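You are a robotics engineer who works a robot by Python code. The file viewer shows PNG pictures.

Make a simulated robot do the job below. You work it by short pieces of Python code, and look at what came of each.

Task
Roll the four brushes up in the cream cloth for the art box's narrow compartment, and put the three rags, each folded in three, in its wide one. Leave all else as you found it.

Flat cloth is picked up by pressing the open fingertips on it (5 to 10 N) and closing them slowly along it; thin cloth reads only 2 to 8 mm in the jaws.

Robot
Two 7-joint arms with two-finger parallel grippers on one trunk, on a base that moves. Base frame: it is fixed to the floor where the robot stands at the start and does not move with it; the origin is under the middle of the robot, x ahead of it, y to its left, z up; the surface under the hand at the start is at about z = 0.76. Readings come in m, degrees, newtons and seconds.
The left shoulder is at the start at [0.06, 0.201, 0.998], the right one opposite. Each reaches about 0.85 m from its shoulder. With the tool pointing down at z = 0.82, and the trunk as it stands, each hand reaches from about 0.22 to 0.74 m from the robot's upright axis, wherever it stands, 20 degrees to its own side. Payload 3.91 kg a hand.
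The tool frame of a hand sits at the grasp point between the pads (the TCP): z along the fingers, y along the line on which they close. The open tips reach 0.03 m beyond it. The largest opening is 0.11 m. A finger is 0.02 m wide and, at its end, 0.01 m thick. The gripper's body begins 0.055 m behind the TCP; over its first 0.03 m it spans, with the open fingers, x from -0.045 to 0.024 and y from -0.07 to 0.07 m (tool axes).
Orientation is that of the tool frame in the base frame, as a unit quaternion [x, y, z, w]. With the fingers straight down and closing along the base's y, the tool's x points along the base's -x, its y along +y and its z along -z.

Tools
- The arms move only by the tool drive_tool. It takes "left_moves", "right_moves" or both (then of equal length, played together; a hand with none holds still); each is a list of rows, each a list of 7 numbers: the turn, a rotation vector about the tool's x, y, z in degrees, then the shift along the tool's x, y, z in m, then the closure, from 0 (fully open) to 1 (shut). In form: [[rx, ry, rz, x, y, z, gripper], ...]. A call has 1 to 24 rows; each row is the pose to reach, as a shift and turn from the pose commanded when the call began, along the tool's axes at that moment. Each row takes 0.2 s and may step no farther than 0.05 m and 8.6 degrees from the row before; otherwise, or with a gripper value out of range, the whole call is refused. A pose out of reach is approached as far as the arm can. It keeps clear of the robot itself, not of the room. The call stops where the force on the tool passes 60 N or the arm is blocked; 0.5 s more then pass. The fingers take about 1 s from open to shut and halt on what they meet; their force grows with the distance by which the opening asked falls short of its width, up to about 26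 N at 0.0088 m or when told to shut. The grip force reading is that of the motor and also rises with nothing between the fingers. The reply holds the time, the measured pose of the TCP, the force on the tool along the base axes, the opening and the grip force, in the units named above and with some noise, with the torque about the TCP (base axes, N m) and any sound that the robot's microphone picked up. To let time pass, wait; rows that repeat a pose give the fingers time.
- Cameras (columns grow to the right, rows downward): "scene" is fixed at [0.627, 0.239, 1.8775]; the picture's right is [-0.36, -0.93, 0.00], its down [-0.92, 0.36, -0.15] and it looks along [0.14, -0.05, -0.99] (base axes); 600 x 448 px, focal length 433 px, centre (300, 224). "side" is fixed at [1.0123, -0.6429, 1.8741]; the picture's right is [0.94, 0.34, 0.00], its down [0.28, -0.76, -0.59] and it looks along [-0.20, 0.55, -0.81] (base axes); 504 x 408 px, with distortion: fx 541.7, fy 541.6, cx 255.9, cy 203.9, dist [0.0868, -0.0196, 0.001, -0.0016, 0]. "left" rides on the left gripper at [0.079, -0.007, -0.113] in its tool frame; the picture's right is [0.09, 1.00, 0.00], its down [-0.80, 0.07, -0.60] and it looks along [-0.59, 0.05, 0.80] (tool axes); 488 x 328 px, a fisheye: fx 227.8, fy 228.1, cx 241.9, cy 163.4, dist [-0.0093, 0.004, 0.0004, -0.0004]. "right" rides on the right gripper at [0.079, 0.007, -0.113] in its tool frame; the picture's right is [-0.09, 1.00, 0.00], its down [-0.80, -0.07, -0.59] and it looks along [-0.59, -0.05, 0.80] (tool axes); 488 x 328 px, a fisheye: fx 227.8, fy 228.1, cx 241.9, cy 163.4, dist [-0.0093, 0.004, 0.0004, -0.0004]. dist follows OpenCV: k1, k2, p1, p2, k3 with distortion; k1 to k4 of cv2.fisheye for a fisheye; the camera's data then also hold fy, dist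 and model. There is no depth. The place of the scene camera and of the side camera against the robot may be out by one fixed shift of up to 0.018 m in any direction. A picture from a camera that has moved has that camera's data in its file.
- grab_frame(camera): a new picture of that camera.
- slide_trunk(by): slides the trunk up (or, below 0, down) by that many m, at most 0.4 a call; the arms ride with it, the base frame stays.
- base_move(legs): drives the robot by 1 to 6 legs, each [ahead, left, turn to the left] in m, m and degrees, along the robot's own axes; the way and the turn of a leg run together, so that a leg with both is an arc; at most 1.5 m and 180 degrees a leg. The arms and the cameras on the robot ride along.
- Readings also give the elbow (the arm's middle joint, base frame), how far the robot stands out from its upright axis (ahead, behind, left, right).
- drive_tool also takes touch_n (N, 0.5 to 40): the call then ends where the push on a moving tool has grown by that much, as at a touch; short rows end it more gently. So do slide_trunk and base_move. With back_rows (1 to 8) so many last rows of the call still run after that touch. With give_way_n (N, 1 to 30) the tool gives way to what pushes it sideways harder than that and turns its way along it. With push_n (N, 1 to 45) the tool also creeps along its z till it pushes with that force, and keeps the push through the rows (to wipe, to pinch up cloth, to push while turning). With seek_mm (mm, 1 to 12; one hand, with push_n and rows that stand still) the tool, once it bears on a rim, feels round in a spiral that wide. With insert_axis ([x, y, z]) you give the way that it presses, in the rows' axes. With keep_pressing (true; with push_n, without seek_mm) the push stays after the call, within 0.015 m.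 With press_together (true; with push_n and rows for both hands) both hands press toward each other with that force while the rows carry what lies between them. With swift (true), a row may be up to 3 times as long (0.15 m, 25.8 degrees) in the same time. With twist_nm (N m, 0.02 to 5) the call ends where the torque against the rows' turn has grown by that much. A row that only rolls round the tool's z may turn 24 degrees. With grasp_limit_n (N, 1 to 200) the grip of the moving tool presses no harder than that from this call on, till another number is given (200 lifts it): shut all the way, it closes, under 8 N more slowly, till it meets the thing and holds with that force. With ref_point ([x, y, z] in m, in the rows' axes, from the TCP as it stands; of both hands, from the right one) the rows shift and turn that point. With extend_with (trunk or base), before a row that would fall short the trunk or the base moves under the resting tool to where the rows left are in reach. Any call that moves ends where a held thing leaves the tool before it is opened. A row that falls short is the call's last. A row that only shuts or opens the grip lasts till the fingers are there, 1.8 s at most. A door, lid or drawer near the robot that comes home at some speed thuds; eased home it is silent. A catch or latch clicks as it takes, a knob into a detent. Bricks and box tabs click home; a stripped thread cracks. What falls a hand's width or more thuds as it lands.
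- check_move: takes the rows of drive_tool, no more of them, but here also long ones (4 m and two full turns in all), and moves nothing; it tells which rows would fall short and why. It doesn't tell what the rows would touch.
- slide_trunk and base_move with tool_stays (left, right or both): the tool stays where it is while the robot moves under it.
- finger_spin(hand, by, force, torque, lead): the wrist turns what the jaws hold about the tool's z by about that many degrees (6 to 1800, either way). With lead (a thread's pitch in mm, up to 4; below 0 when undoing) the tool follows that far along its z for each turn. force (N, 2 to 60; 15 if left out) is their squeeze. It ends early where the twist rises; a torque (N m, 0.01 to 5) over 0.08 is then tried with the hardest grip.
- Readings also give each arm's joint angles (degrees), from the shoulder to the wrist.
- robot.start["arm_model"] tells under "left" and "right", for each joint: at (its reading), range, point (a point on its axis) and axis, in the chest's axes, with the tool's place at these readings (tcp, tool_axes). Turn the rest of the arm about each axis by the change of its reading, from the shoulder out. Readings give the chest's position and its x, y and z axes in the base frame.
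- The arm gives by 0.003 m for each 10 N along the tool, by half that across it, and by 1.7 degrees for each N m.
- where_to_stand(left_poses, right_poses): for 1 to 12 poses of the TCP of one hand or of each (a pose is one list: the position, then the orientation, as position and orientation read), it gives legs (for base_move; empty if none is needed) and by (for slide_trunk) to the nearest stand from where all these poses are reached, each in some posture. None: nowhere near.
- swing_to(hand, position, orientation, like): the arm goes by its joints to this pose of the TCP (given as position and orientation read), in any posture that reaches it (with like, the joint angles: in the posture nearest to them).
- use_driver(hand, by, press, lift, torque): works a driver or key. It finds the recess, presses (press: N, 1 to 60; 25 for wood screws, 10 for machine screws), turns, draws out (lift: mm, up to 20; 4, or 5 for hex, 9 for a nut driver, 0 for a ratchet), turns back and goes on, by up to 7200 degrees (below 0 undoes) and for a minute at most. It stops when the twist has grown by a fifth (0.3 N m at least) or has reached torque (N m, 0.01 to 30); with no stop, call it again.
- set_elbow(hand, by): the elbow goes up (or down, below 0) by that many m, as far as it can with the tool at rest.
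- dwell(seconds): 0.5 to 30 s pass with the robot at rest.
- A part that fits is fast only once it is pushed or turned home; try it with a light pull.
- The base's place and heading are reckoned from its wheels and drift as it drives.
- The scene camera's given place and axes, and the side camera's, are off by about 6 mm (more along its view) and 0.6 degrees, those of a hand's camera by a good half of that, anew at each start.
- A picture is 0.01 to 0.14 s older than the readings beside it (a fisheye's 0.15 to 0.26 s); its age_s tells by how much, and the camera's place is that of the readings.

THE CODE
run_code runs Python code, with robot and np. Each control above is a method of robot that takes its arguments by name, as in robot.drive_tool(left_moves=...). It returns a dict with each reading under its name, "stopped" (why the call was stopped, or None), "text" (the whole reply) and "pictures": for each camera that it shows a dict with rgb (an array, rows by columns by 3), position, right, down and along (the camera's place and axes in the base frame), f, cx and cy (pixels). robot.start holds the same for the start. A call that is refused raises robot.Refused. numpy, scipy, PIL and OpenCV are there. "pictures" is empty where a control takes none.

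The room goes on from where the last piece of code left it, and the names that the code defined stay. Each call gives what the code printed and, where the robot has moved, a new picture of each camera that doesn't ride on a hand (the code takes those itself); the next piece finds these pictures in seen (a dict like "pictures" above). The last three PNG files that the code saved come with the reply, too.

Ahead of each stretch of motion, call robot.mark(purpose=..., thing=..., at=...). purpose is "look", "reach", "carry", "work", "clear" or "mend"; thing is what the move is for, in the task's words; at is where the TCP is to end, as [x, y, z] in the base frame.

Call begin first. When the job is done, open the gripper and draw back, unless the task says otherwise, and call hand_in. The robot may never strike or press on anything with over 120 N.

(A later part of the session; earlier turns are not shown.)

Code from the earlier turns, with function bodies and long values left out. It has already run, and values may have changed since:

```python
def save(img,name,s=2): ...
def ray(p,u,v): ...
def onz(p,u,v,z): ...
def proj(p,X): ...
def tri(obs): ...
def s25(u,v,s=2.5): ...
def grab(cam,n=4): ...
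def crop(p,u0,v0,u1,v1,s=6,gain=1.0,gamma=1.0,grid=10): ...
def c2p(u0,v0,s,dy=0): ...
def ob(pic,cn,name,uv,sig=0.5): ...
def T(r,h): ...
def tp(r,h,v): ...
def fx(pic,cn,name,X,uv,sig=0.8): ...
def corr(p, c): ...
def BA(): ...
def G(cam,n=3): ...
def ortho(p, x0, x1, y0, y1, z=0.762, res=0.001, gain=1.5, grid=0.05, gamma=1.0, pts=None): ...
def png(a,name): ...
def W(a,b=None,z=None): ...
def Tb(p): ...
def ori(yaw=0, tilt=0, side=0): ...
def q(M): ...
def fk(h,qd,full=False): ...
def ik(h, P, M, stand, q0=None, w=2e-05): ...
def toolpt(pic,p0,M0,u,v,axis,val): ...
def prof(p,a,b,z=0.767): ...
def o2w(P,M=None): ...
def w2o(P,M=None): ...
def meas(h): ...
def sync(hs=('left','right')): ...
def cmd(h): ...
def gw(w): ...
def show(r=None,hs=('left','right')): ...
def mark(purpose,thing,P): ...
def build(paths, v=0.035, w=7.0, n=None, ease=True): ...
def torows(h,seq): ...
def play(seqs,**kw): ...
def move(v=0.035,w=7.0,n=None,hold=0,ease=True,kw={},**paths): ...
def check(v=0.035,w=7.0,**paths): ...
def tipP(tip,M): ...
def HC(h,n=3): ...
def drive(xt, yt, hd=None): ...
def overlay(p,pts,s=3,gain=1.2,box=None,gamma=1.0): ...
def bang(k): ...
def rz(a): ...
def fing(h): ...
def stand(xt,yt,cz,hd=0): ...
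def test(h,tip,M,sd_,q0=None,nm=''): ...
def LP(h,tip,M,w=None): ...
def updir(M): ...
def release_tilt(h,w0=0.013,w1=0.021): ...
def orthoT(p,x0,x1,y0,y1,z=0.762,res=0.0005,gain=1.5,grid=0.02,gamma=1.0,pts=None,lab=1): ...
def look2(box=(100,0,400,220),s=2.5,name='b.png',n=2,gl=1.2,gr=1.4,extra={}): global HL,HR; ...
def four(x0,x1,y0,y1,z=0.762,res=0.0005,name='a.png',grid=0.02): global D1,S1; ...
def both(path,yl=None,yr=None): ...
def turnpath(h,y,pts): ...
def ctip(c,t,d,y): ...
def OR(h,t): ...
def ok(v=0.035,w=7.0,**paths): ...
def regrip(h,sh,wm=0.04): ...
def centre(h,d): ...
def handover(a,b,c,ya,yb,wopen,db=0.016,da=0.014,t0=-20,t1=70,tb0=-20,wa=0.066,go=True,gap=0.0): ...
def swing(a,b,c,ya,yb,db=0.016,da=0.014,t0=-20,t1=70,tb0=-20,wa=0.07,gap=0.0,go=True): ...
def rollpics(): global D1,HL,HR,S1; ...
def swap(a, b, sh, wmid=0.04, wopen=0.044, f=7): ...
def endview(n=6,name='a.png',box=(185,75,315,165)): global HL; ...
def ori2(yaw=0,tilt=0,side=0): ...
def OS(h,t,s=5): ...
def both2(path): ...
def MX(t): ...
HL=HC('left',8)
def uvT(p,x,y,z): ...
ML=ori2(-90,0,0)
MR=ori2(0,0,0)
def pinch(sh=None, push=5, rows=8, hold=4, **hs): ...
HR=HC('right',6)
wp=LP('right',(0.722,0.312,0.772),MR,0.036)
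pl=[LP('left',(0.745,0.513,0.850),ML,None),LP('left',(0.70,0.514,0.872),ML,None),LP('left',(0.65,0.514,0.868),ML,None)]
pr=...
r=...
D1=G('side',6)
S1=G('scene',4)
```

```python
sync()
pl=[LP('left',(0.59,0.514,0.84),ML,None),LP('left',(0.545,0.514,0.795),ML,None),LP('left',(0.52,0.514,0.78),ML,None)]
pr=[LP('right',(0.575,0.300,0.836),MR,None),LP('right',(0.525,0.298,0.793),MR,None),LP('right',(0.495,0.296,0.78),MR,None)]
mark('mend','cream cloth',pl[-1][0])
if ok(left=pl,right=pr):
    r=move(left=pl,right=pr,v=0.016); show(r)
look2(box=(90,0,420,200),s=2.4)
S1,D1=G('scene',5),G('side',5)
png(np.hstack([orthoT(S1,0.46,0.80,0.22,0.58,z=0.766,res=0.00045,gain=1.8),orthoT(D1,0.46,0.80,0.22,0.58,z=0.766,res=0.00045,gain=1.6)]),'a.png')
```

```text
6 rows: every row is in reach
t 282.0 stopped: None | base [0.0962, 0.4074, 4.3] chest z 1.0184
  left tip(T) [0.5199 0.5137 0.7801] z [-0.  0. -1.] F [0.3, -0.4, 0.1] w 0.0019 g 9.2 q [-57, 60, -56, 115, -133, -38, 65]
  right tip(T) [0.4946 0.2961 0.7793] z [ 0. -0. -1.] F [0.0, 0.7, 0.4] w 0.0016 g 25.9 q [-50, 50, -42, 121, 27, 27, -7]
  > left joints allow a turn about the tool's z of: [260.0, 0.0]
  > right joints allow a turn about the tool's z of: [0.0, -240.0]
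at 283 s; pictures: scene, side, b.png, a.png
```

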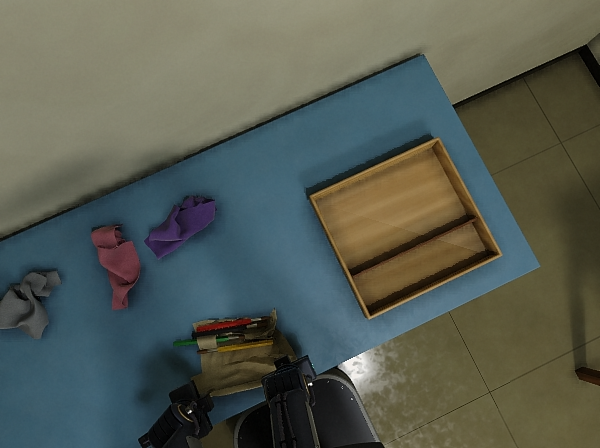

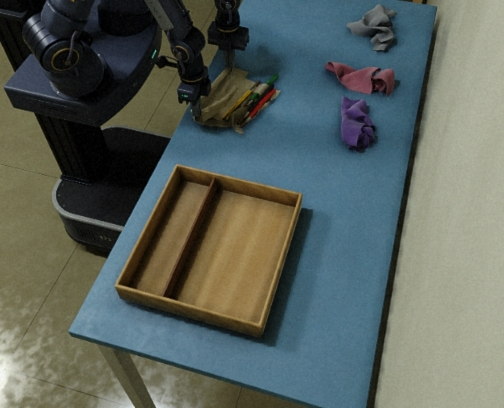

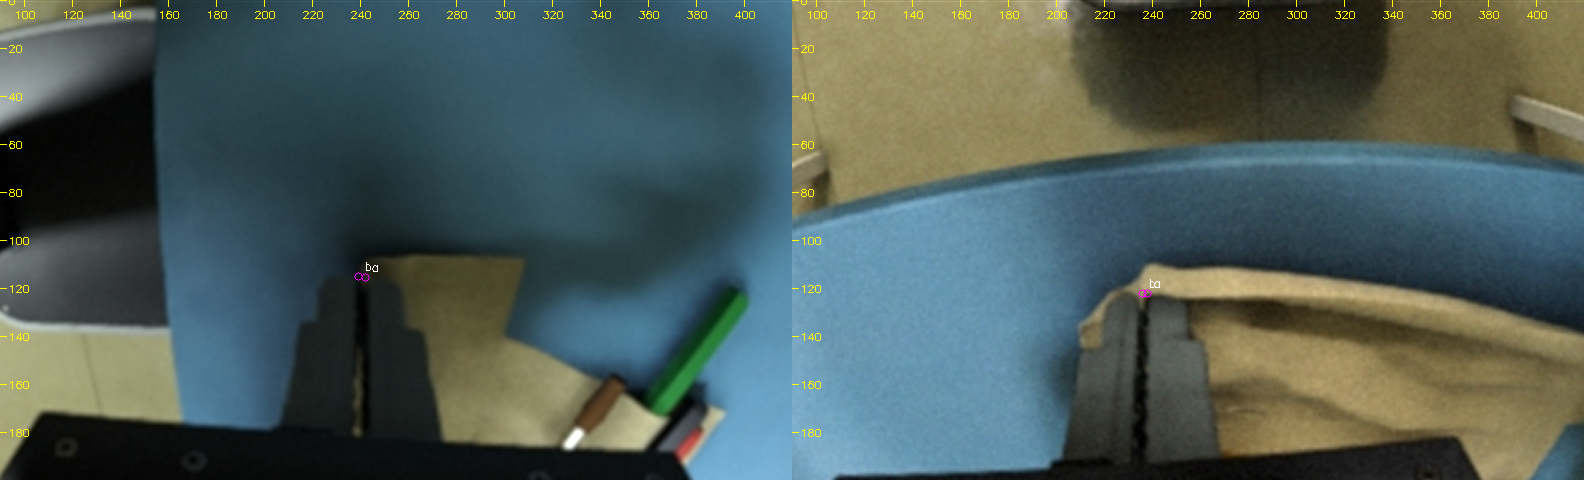

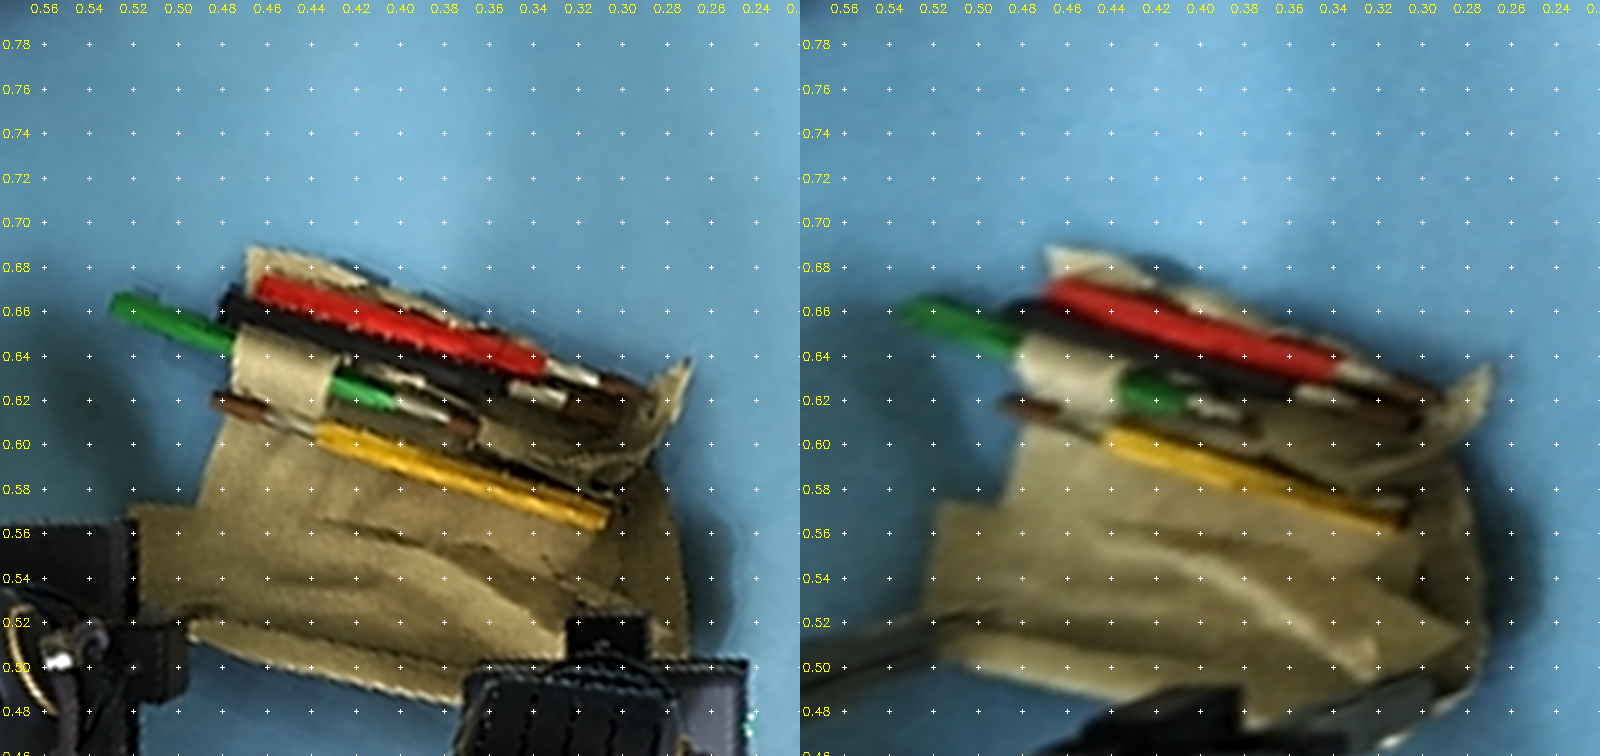

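```python
sync()
r=move(left=[LP('left',(0.515,0.514,0.769),ML,None)],right=[LP('right',(0.492,0.296,0.769),MR,None)],v=0.01)
r=move(left=[LP('left',(0.513,0.514,0.771),ML,0.016),LP('left',(0.513,0.514,0.80),ML,0.025)],right=[LP('right',(0.491,0.296,0.771),MR,0.016),LP('right',(0.491,0.296,0.80),MR,0.02)],n=6,ease=False)
MG=ori2(-109,0,0)
pl=[LP('left',(0.60,0.512,0.83),ori2(-102,0,0),0.034),LP('left',(0.657,0.507,0.795),MG,0.034)]
pr=[LP('right',(0.56,0.32,0.825),ori2(-12,0,0),0.008),LP('right',(0.601,0.336,0.795),ori2(-17,0,0),0.0)]
mark('mend','green brush',pl[-1][0])
if ok(left=pl,right=pr):
    r=move(left=pl,right=pr,v=0.025); show(r)
look2(box=(120,20,380,200),s=3)
four(0.48,0.72,0.24,0.56,z=0.768,res=0.00045)
```

```text
6 rows: every row is in reach
t 289.4 stopped: None | base [0.0962, 0.4074, 4.3] chest z 1.0186
  left tip(T) [0.6572 0.5078 0.7951] z [ 0. -0. -1.] F [-0.2, -0.1, 0.1] w 0.0343 g 0.1 q [-39, 62, -45, 84, -154, -50, 65]
  right tip(T) [0.6012 0.3359 0.7955] z [ 0. -0. -1.] F [-0.2, -0.1, 0.4] w 0.0 g 18.3 q [-50, 61, -48, 96, 31, 46, 12]
  > left joints allow a turn about the tool's z of: [240.0, 0.0]
  > right joints allow a turn about the tool's z of: [0.0, -250.0]
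at 289 s; pictures: scene, side, b.png, a.png
```

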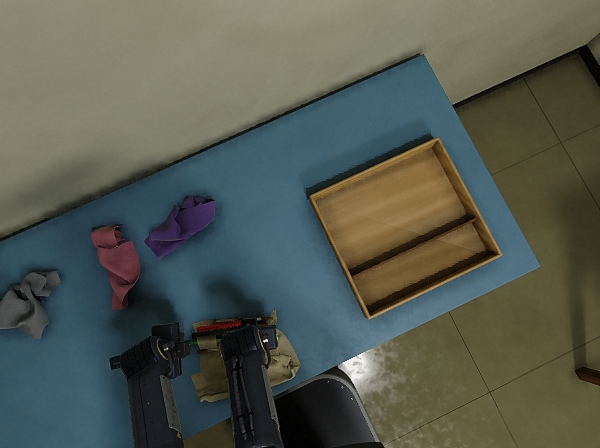

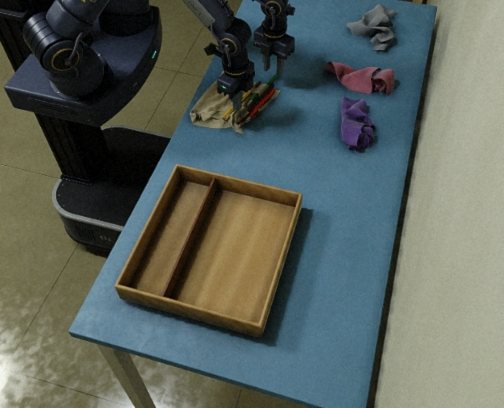

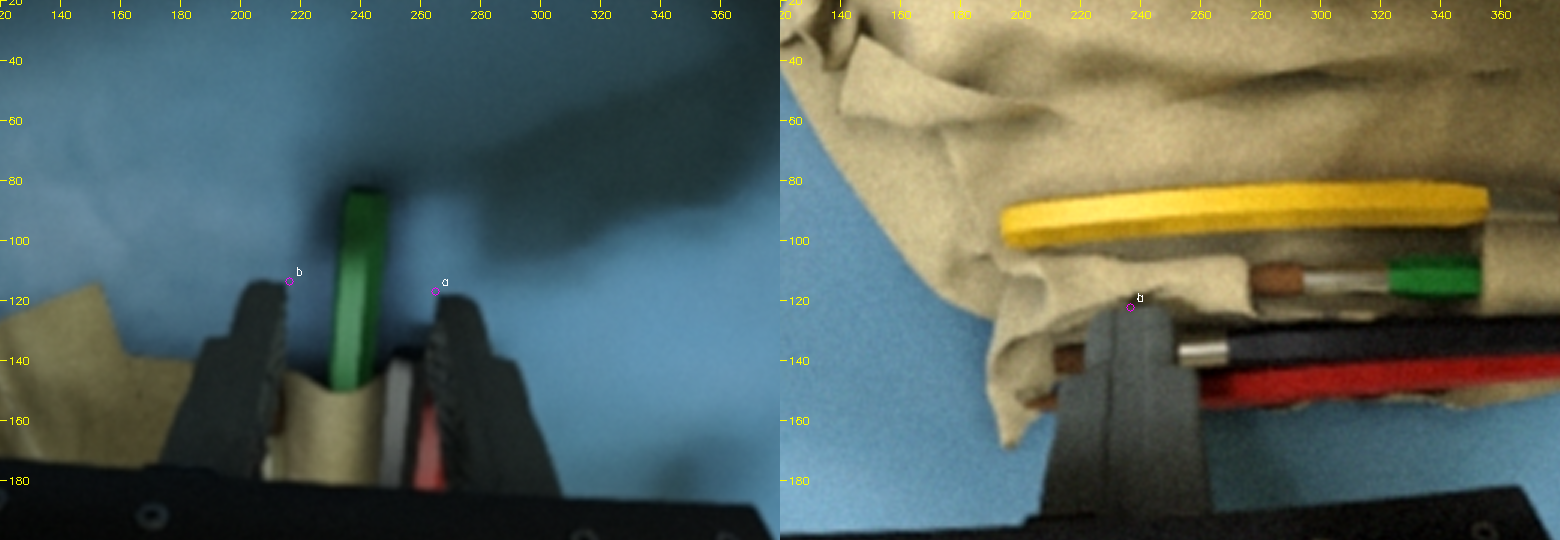

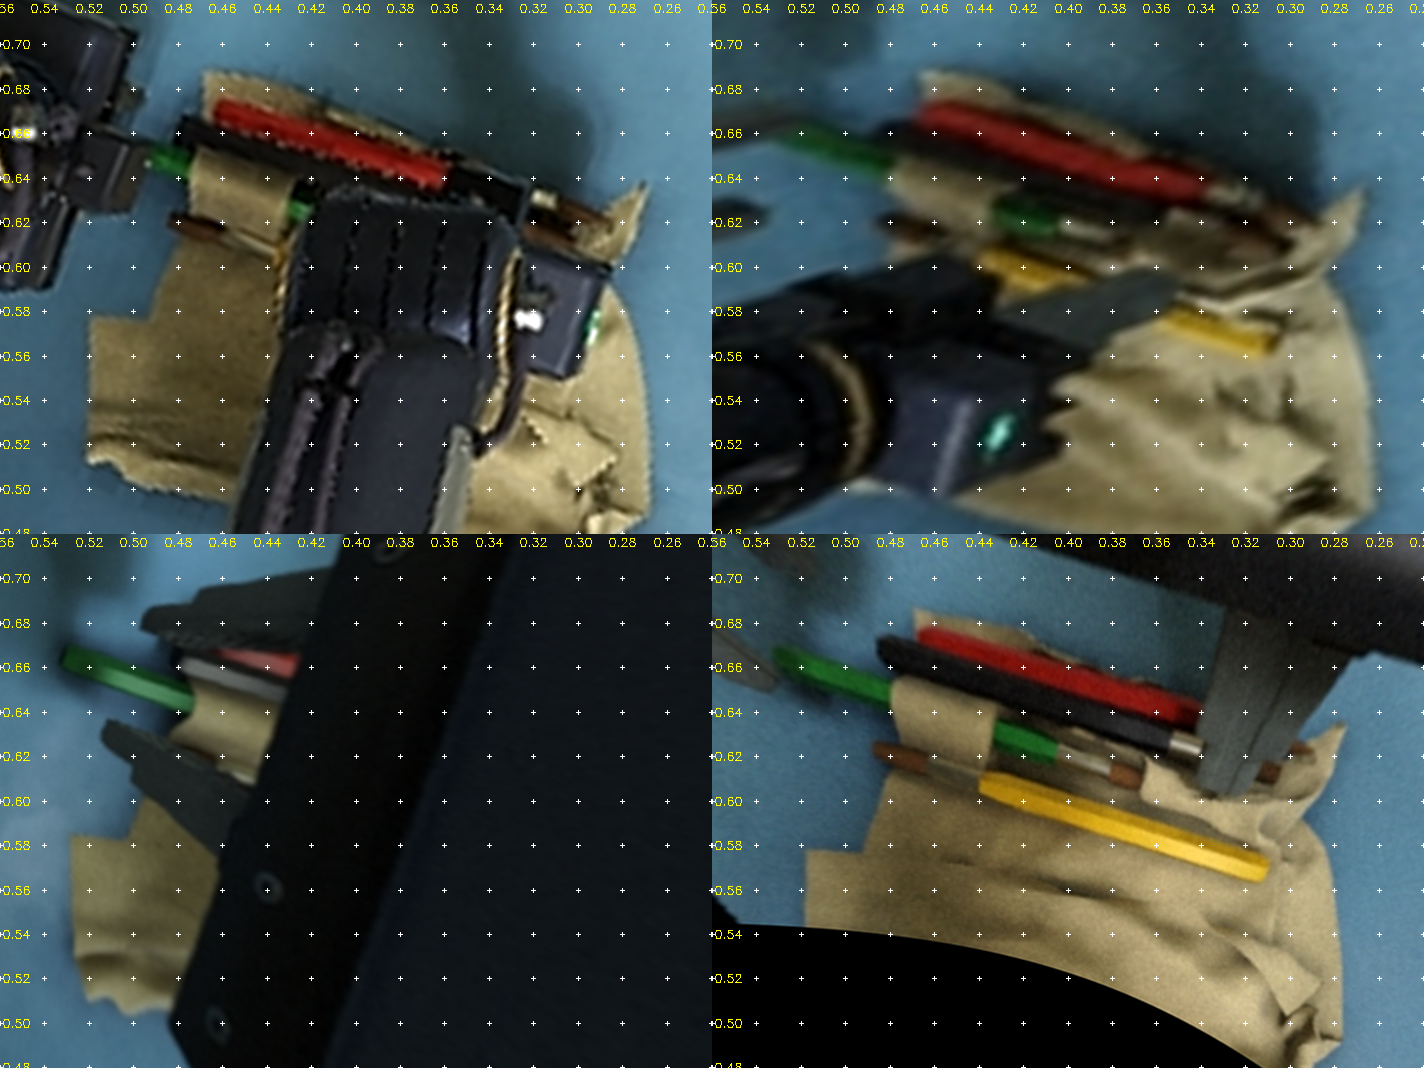

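```python
sync()
MP=ori2(-17,0,0)
r=move(left=[LP('left',(0.6565,0.507,0.7635),MG,0.030)],right=[LP('right',(0.600,0.334,0.768),MP,0.0)],v=0.012)
r=move(right=[LP('right',(0.600,0.334,0.7600),MP,0.0)],v=0.004,kw=dict(touch_n=5)); show(r,('right',))
r=move(left=[(None,None,0.0)],n=2,hold=1,kw=dict(grasp_limit_n=20)); show(r)
u=np.array([0.326,0.945])
p0=np.array([0.6565,0.507])
r=move(left=[LP('left',(*(p0+0.04*u),0.7645),MG,None)],v=0.006,kw=dict(touch_n=8)); show(r)
look2(box=(120,20,420,200),s=2.6)
```

```text
t 292.2 stopped: stopped in row 4 (right hand): the force on the tool changed by as much as was asked; the commanded pose now lies on the row's line, as far along as the tool got | base [0.0962, 0.4074, 4.3] chest z 1.0181
  right tip(T) [0.6    0.3346 0.7617] z [ 0.    0.01 -1.  ] F [-0.1, 0.1, 1.1] w 0.0 g 18.8 q [-45, 63, -43, 96, 30, 40, 12]
  > right joints allow a turn about the tool's z of: [0.0, -250.0]
t 293.8 stopped: None | base [0.0962, 0.4074, 4.3] chest z 1.0182
  left tip(T) [0.6562 0.5065 0.7641] z [-0.01  0.01 -1.  ] F [0.0, 0.6, 0.3] w 0.013 g 17.6 q [-37, 66, -44, 84, -153, -48, 65]
  right tip(T) [0.5999 0.3347 0.7617] z [ 0.    0.01 -1.  ] F [-0.3, 0.1, 0.8] w 0.0 g 18.5 q [-45, 63, -43, 96, 30, 40, 12]
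  > left joints allow a turn about the tool's z of: [240.0, 0.0]
t 296.1 stopped: None | base [0.0962, 0.4074, 4.3] chest z 1.0179
  left tip(T) [0.6687 0.5452 0.7651] z [-0.01  0.01 -1.  ] F [0.2, -0.3, -0.1] w 0.013 g 17.2 q [-36, 68, -52, 82, -144, -51, 55]
  right tip(T) [0.5999 0.3348 0.7616] z [ 0.    0.01 -1.  ] F [0.1, 0.2, 0.6] w 0.0 g 18.6 q [-45, 63, -43, 96, 30, 40, 12]
  > left joints allow a turn about the tool's z of: [240.0, 0.0]
at 296 s; pictures: scene, side, b.png
```

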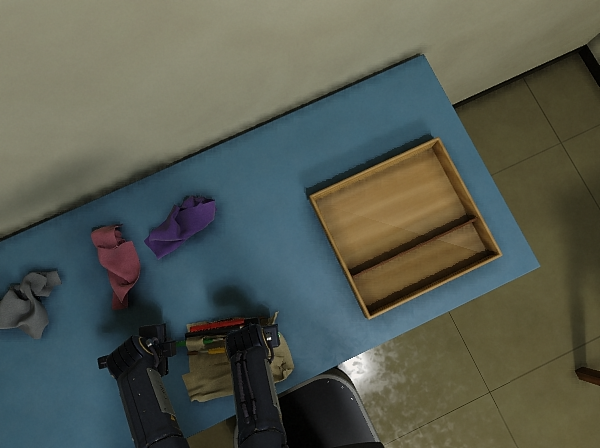

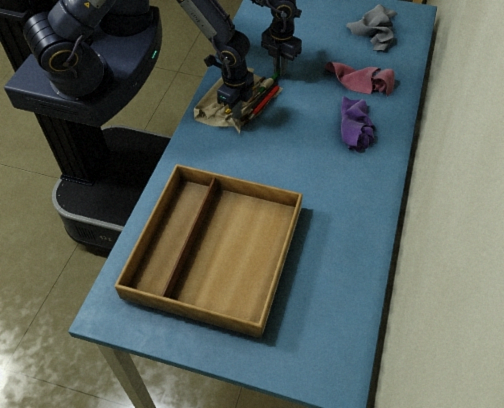

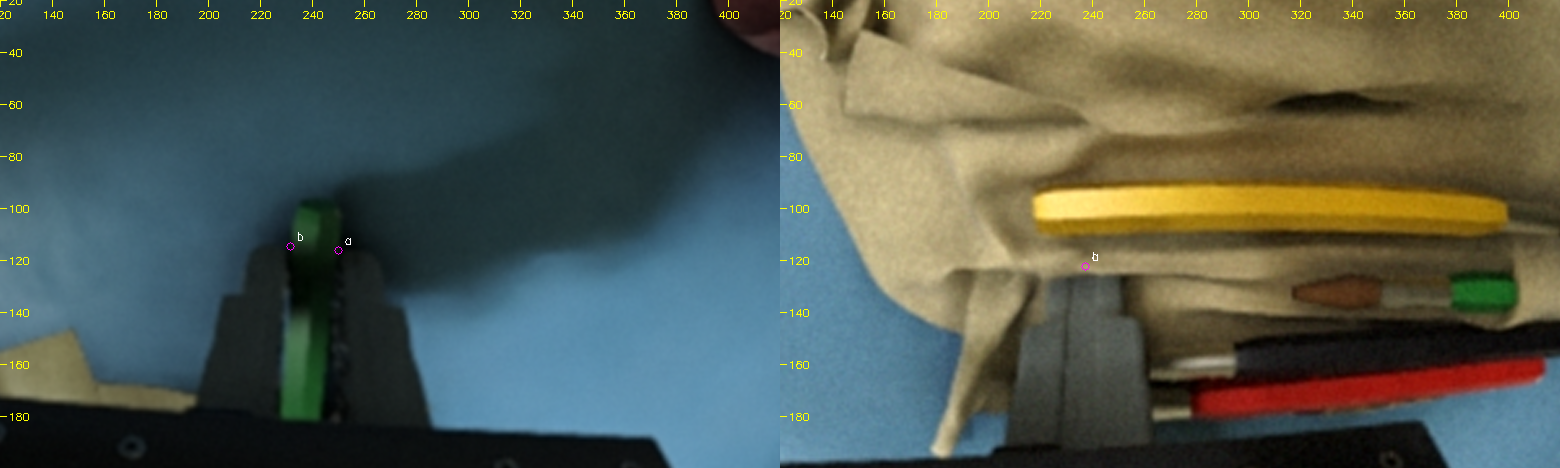

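```python
r=move(right=[LP('right',(0.600,0.334,0.7592),MP,0.0)],n=2,hold=1); show(r,('right',))
r=move(left=[LP('left',(*(p0+0.085*u),0.7655),MG,None)],v=0.006,kw=dict(touch_n=6)); show(r)
look2(box=(120,20,480,220),s=2.2)
S1,D1=G('scene',4),G('side',4)
png(np.hstack([orthoT(S1,0.48,0.74,0.24,0.64,z=0.766,res=0.0005,gain=1.8),orthoT(HR,0.48,0.74,0.24,0.64,z=0.766,res=0.0005,gain=1.3)]),'a.png')
```

```text
t 296.7 stopped: None | base [0.0962, 0.4074, 4.3] chest z 1.0181
  right tip(T) [0.6002 0.3341 0.7611] z [ 0. -0. -1.] F [-0.4, 0.2, 6.7] w 0.0 g 19.0 q [-45, 63, -43, 96, 30, 40, 13]
  > right joints allow a turn about the tool's z of: [0.0, -250.0]
t 299.1 stopped: None | base [0.0963, 0.4074, 4.3] chest z 1.0191
  left tip(T) [0.6832 0.5879 0.7665] z [-0.01  0.01 -1.  ] F [0.2, 0.0, 0.2] w 0.013 g 17.3 q [-32, 69, -56, 79, -142, -54, 49]
  right tip(T) [0.6005 0.3346 0.7611] z [ 0.  0. -1.] F [-0.4, 0.6, 6.5] w 0.0 g 19.2 q [-45, 63, -43, 96, 30, 40, 13]
  > left joints allow a turn about the tool's z of: [230.0, -50.0]
at 299 s; pictures: scene, side, b.png, a.png
```

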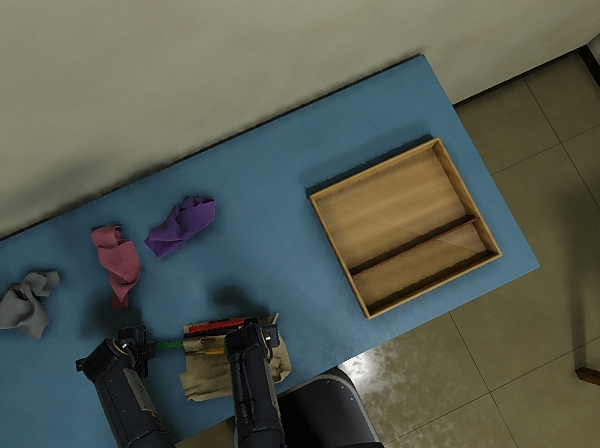

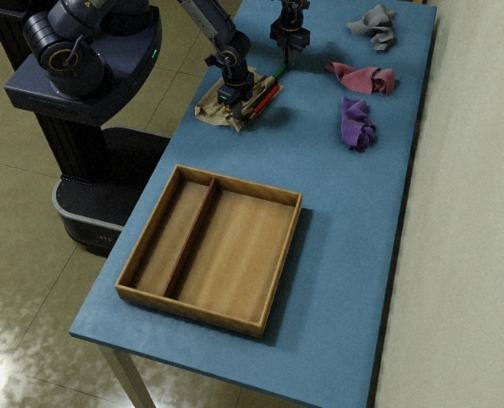

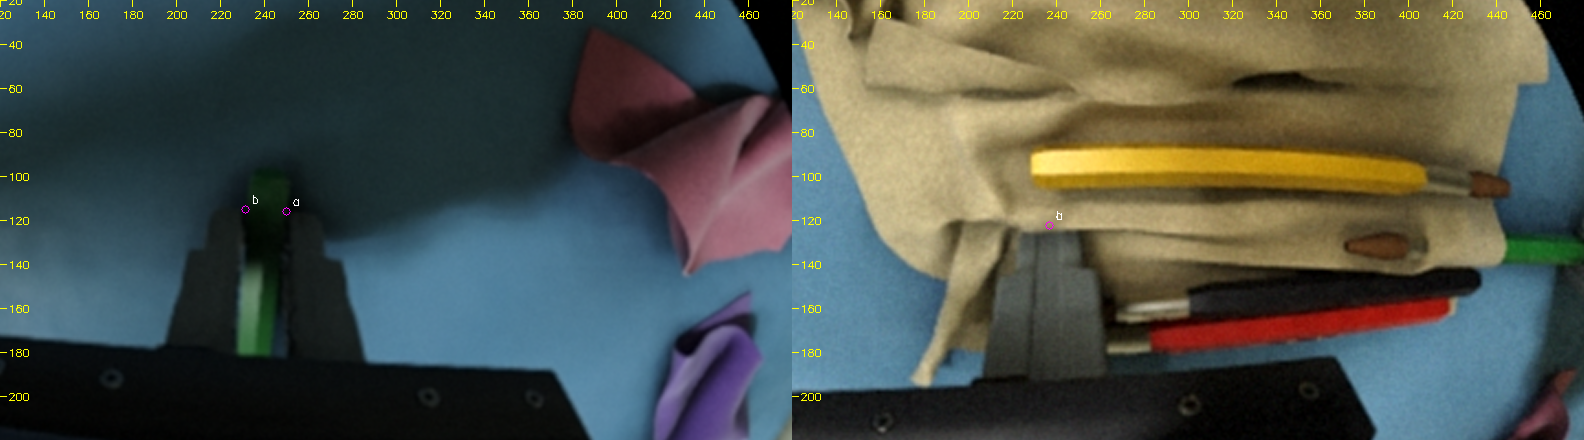

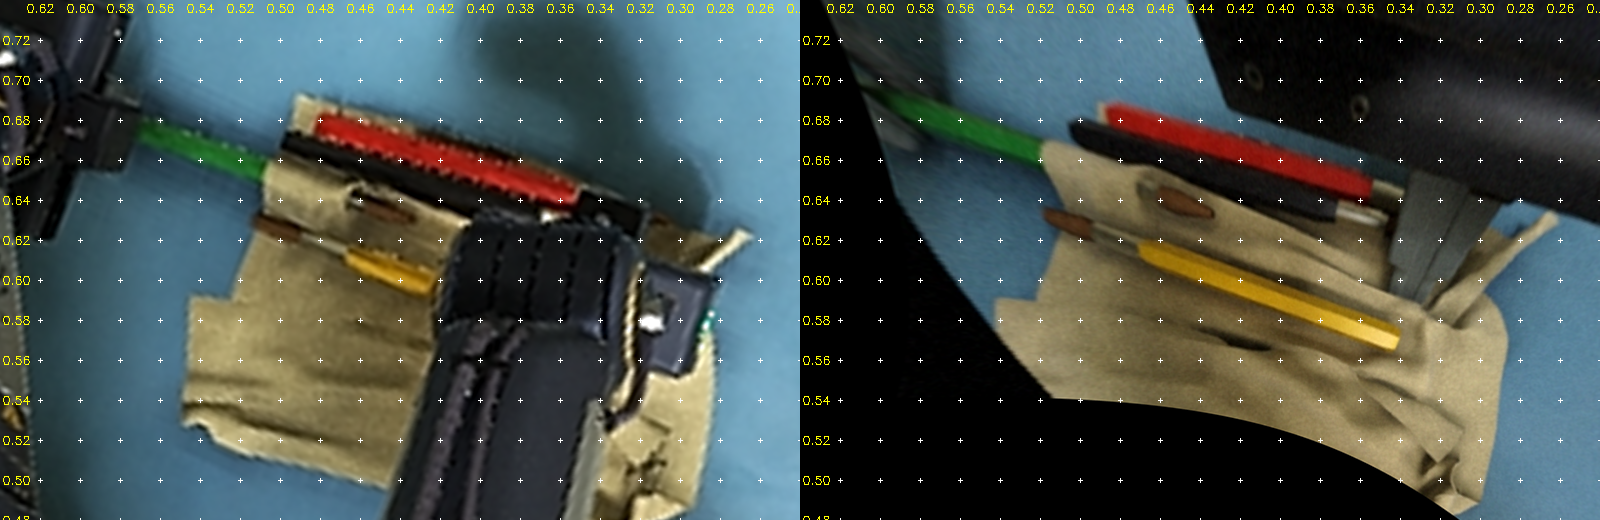

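```python
pe=p0+0.225*u
mark('mend','green brush',LP('left',(*pe,0.7635),MG)[0])
r=move(left=[LP('left',(*(p0+0.16*u),0.7655),MG,None),LP('left',(*pe,0.7640),MG,None)],v=[0.009,0.015]); show(r)
S1,HR=G('scene',4),HC('right',3)
png(np.hstack([orthoT(S1,0.48,0.76,0.24,0.76,z=0.766,res=0.0006,gain=1.8),orthoT(HR,0.48,0.76,0.24,0.76,z=0.766,res=0.0006,gain=1.3)]),'a.png')
```

```text
t 302.4 stopped: None | base [0.0962, 0.4074, 4.3] chest z 1.0191
  left tip(T) [0.7279 0.7201 0.766 ] z [-0.01  0.01 -1.  ] F [0.1, 0.1, 0.2] w 0.013 g 16.8 q [-13, 70, -57, 62, -142, -62, 40]
  right tip(T) [0.6006 0.3346 0.7611] z [ 0. -0. -1.] F [0.0, 0.5, 6.3] w 0.0 g 18.2 q [-45, 63, -43, 96, 30, 40, 13]
  > left joints allow a turn about the tool's z of: [220.0, -140.0]
at 302 s; pictures: scene, side, a.png
```

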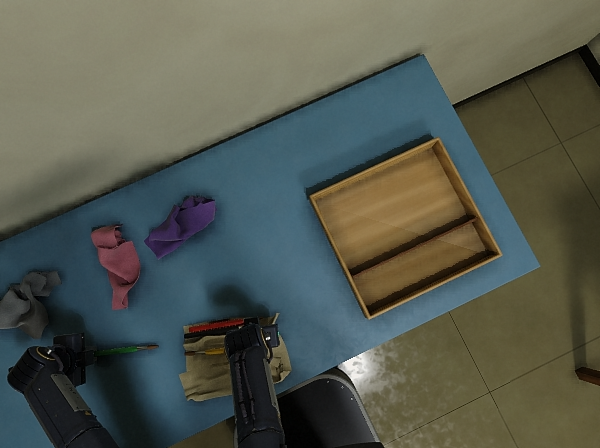

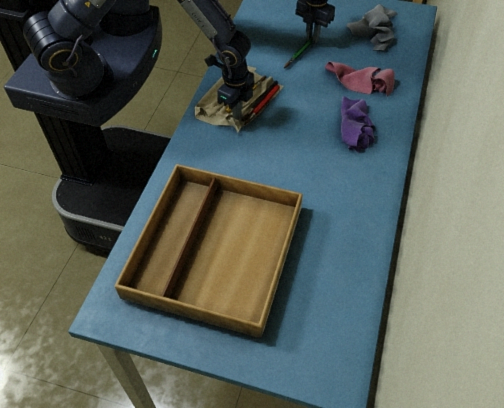

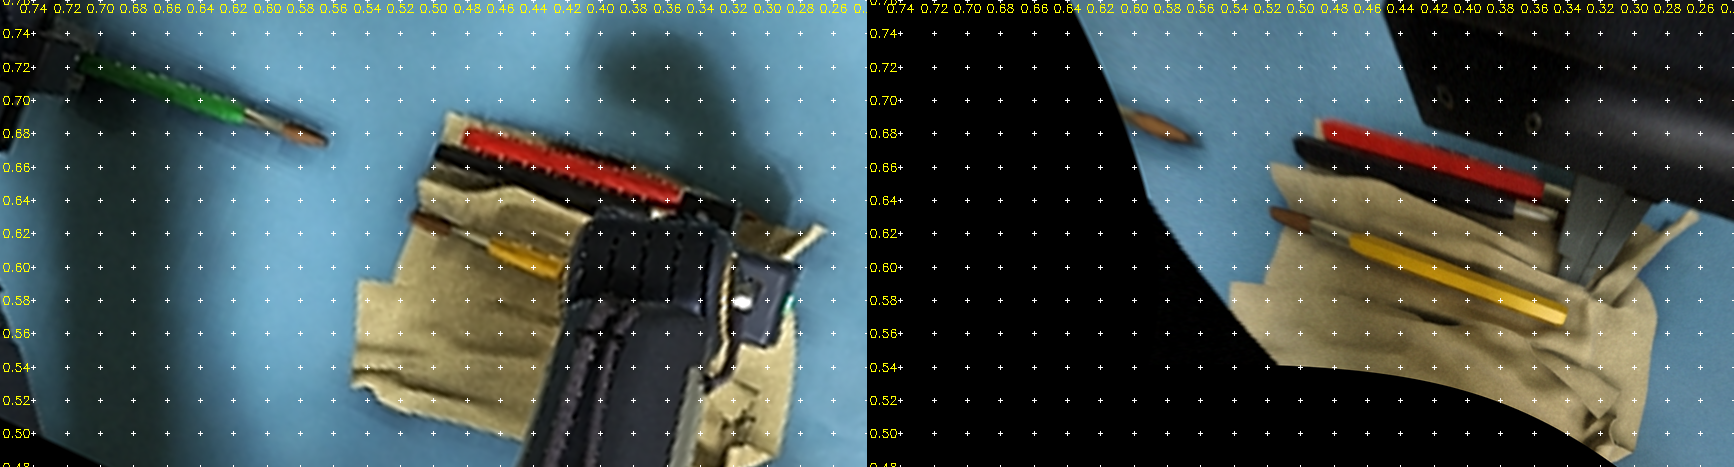

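```python
sync()
r=move(left=[LP('left',(*pe,0.7625),MG,None)],right=[LP('right',(0.600,0.334,0.775),MP,0.006)],n=2)
MY=ori2(73,0,0)
pl=[LP('left',(*pe,0.7635),MG,0.028),LP('left',(pe[0]-0.003,pe[1]-0.005,0.80),MG,0.04),LP('left',(0.69,0.60,0.85),ori2(-107,0,0),0.044)]
pr=[LP('right',(0.599,0.338,0.795),ori2(-5,0,0),0.015),LP('right',(0.592,0.37,0.81),ori2(35,0,0),0.028),LP('right',(0.590,0.405,0.795),MY,0.030)]
mark('mend','yellow brush',pr[-1][0])
if ok(left=pl,right=pr,w=8):
    r=move(left=pl,right=pr,v=0.025,w=8,kw=dict(grasp_limit_n=12)); show(r)
look2(box=(120,20,380,200),s=3)
four(0.54,0.72,0.26,0.54,z=0.770,res=0.00035,grid=0.01)
```

```text
13 rows: every row is in reach
t 306.6 stopped: None | base [0.0962, 0.4074, 4.3] chest z 1.0185
  left tip(T) [0.6899 0.5996 0.8495] z [ 0.01  0.   -1.  ] F [-0.1, 0.3, 0.3] w 0.0429 g 0.1 q [-36, 63, -63, 77, -143, -63, 50]
  right tip(T) [0.5891 0.4038 0.7929] z [-0.01 -0.   -1.  ] F [0.1, 0.1, 0.4] w 0.0305 g 0.2 q [-41, 57, -22, 92, 1, 44, -48]
  > left joints allow a turn about the tool's z of: [230.0, -80.0]
  > right joints allow a turn about the tool's z of: [80.0, -160.0]
at 307 s; pictures: scene, side, b.png, a.png
```

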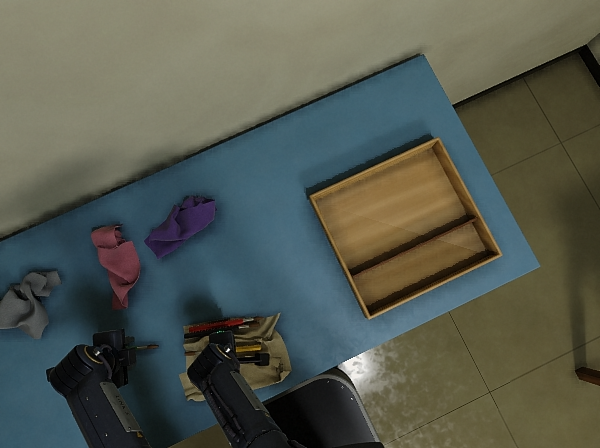

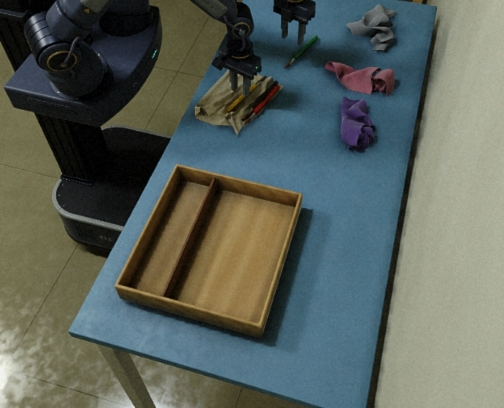

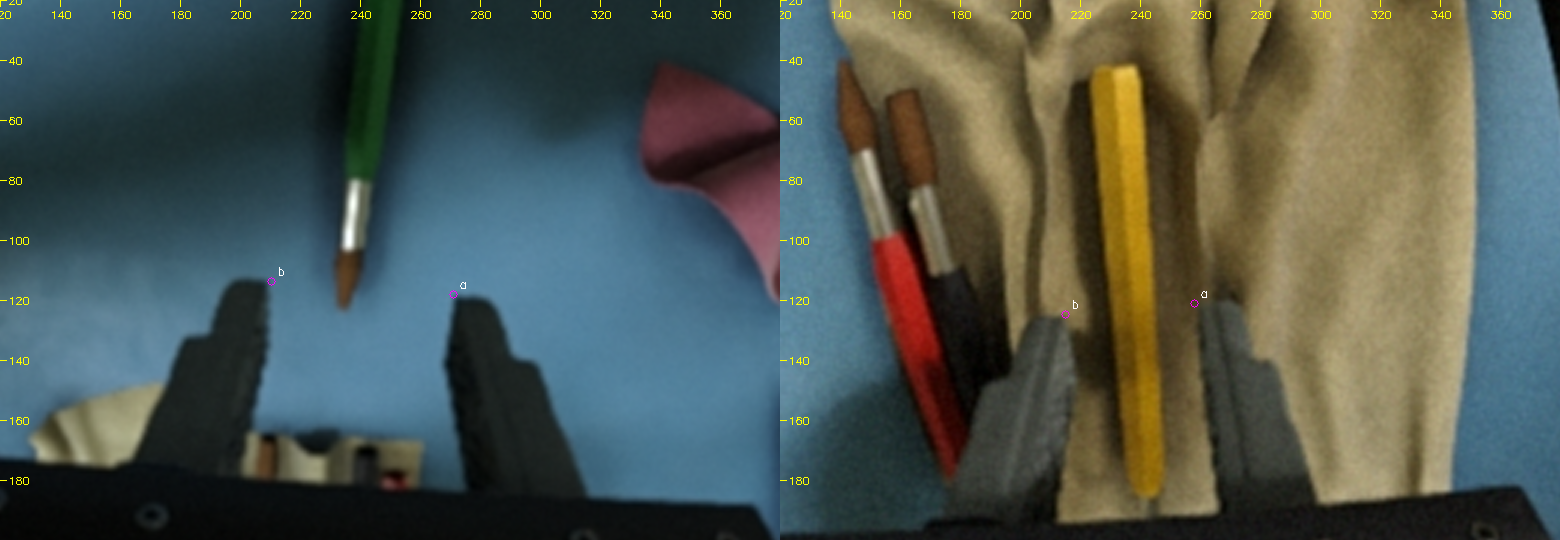

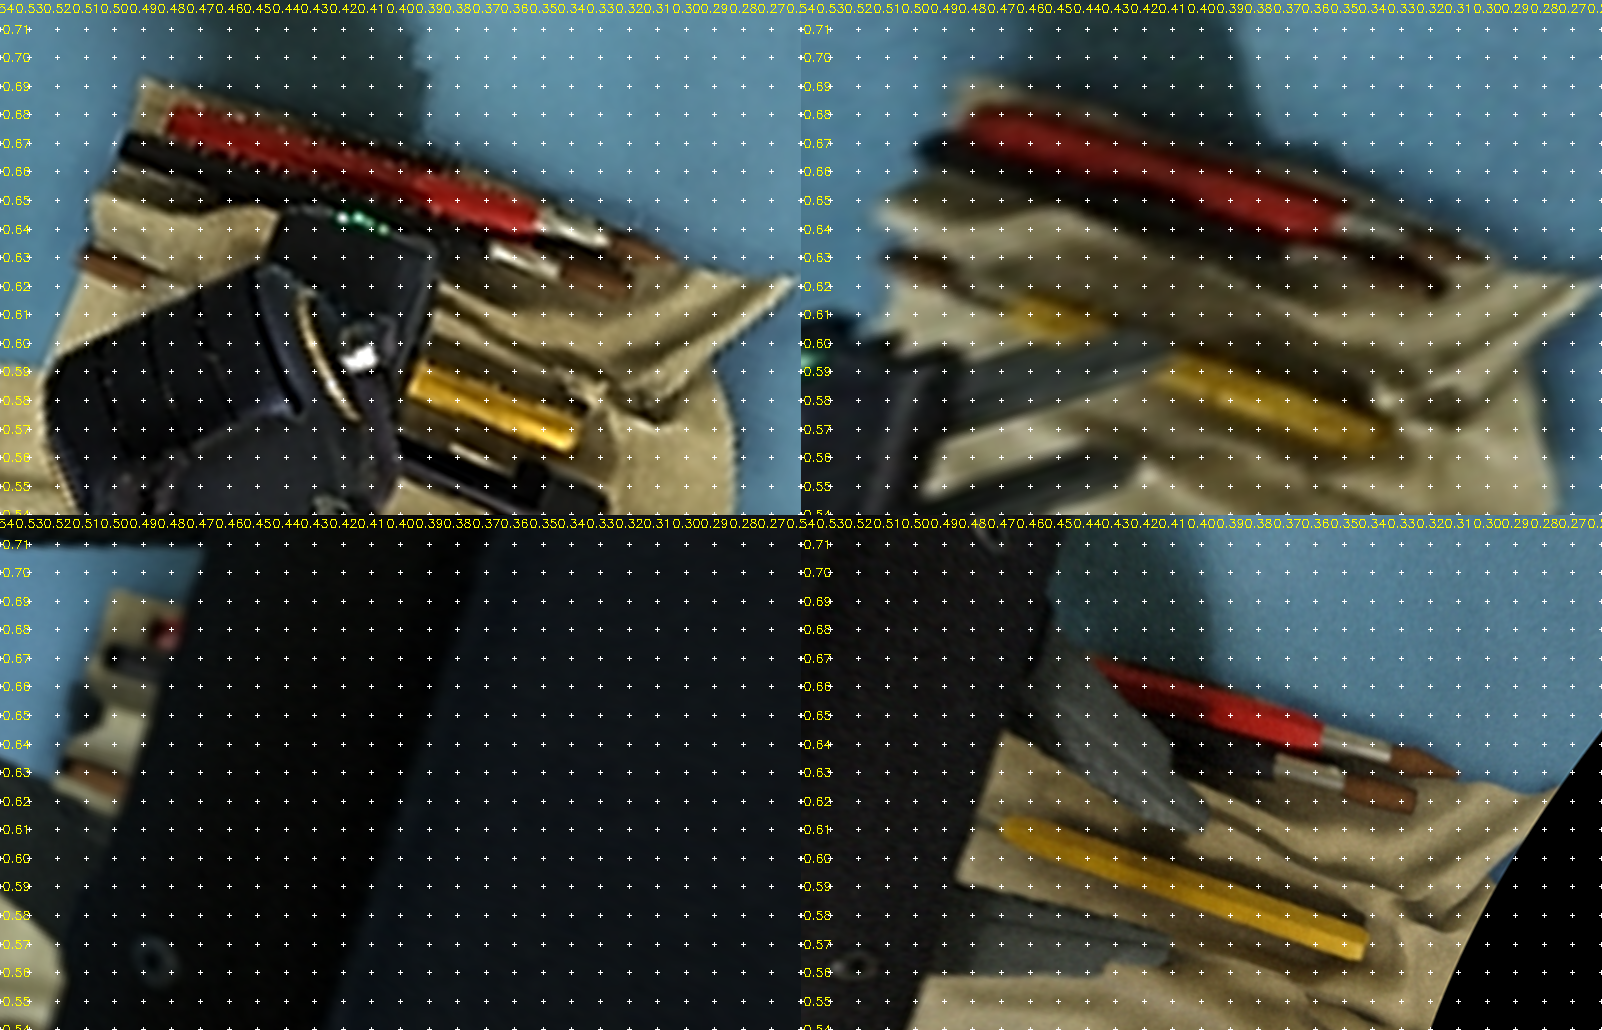

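```python
sync()
MY=ori2(72.5,0,0)
r=move(right=[LP('right',(0.590,0.405,0.775),MY,0.025),LP('right',(0.590,0.405,0.7648),MY,0.024)],v=0.01)
r=move(right=[(None,None,0.004)],n=2,hold=0,kw=dict(grasp_limit_n=12)); show(r,('right',))
r=move(right=[LP('right',(0.590,0.403,0.795),MY,None)],v=0.012); show(r,('right',))
HR=HC('right',2); png(overlay(HR,fing('right'),box=(100,0,400,220),s=3,gain=1.3),'b.png')
```

```text
t 309.1 stopped: None | base [0.0962, 0.4074, 4.3] chest z 1.0185
  right tip(T) [0.5898 0.4053 0.7645] z [ 0.01  0.   -1.  ] F [0.0, 0.2, 0.4] w 0.0132 g 11.2 q [-40, 60, -22, 92, 2, 39, -47]
  > right joints allow a turn about the tool's z of: [50.0, -170.0]
t 310.4 stopped: None | base [0.0962, 0.4074, 4.3] chest z 1.0183
  right tip(T) [0.5901 0.4036 0.795 ] z [ 0.01  0.   -1.  ] F [-0.2, 0.1, 0.4] w 0.0132 g 10.9 q [-42, 56, -24, 93, 3, 42, -48]
  > right joints allow a turn about the tool's z of: [90.0, -170.0]
at 310 s; pictures: scene, side, b.png
```

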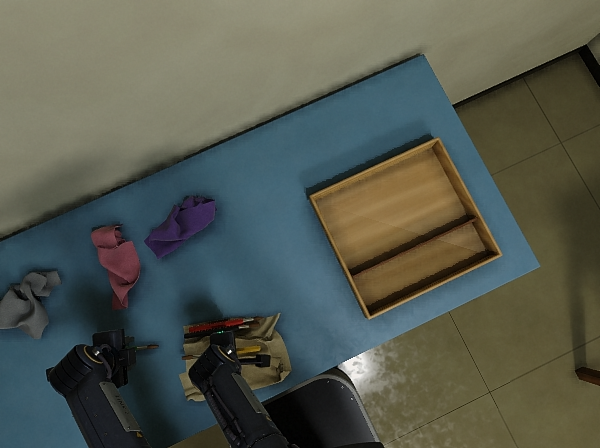

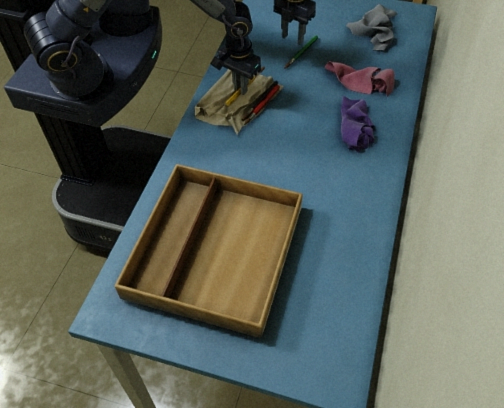

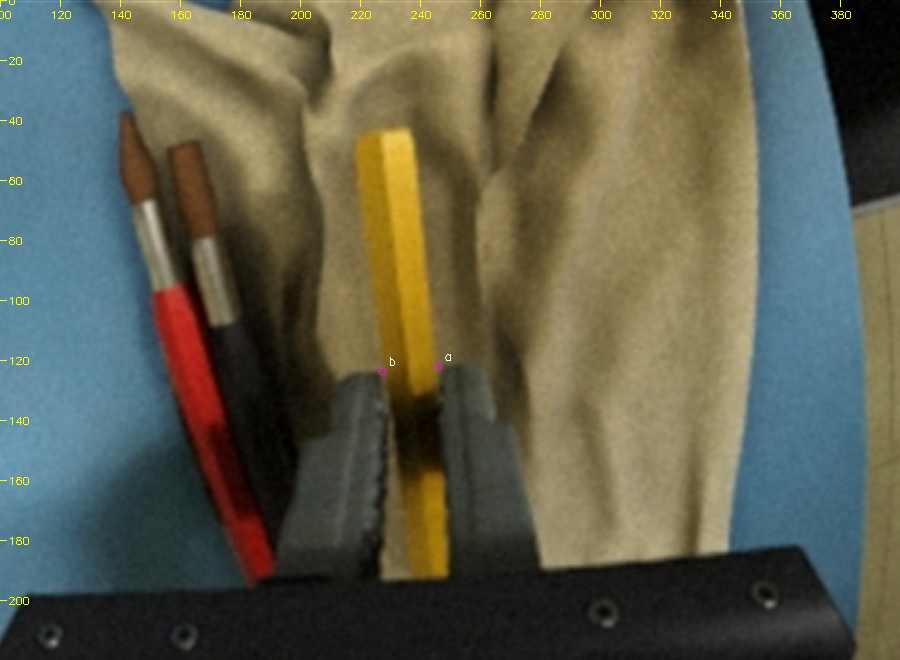

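```python
sync()
MY2=ori2(45,0,0); MG2=ori2(-106.5,0,0)
pr=[LP('right',(0.60,0.30,0.80),ori2(62,0,0),None),LP('right',(0.62,0.18,0.785),MY2,None),LP('right',(0.62,0.175,0.7625),MY2,None)]
pl=[LP('left',(0.675,0.54,0.835),MG2,0.042),LP('left',(0.657,0.435,0.81),MG2,0.042),LP('left',(0.6545,0.425,0.79),MG2,0.042)]
mark('mend','yellow brush',pr[-1][0])
if ok(left=pl,right=pr):
    r=move(left=pl,right=pr,v=[0.025,0.025,0.01]); show(r)
look2(box=(120,20,380,200),s=3)
png(orthoT(HL,0.60,0.72,0.30,0.54,z=0.770,res=0.00025,grid=0.01,gain=1.5),'a.png')
```

```text
9 rows: every row is in reach
t 313.3 stopped: None | base [0.0962, 0.4074, 4.3] chest z 1.0188
  left tip(T) [0.6553 0.4232 0.7917] z [-0. -0. -1.] F [0.2, 0.5, 0.3] w 0.0429 g 0.1 q [-51, 74, -57, 78, -137, -59, 68]
  right tip(T) [0.6198 0.1735 0.7634] z [-0. -0. -1.] F [-0.5, -0.8, 3.9] w 0.0132 g 10.5 q [-18, 50, -31, 96, 5, 37, -52]
  > left joints allow a turn about the tool's z of: [250.0, -110.0]
  > right joints allow a turn about the tool's z of: [100.0, -160.0]
at 313 s; pictures: scene, side, b.png, a.png
```

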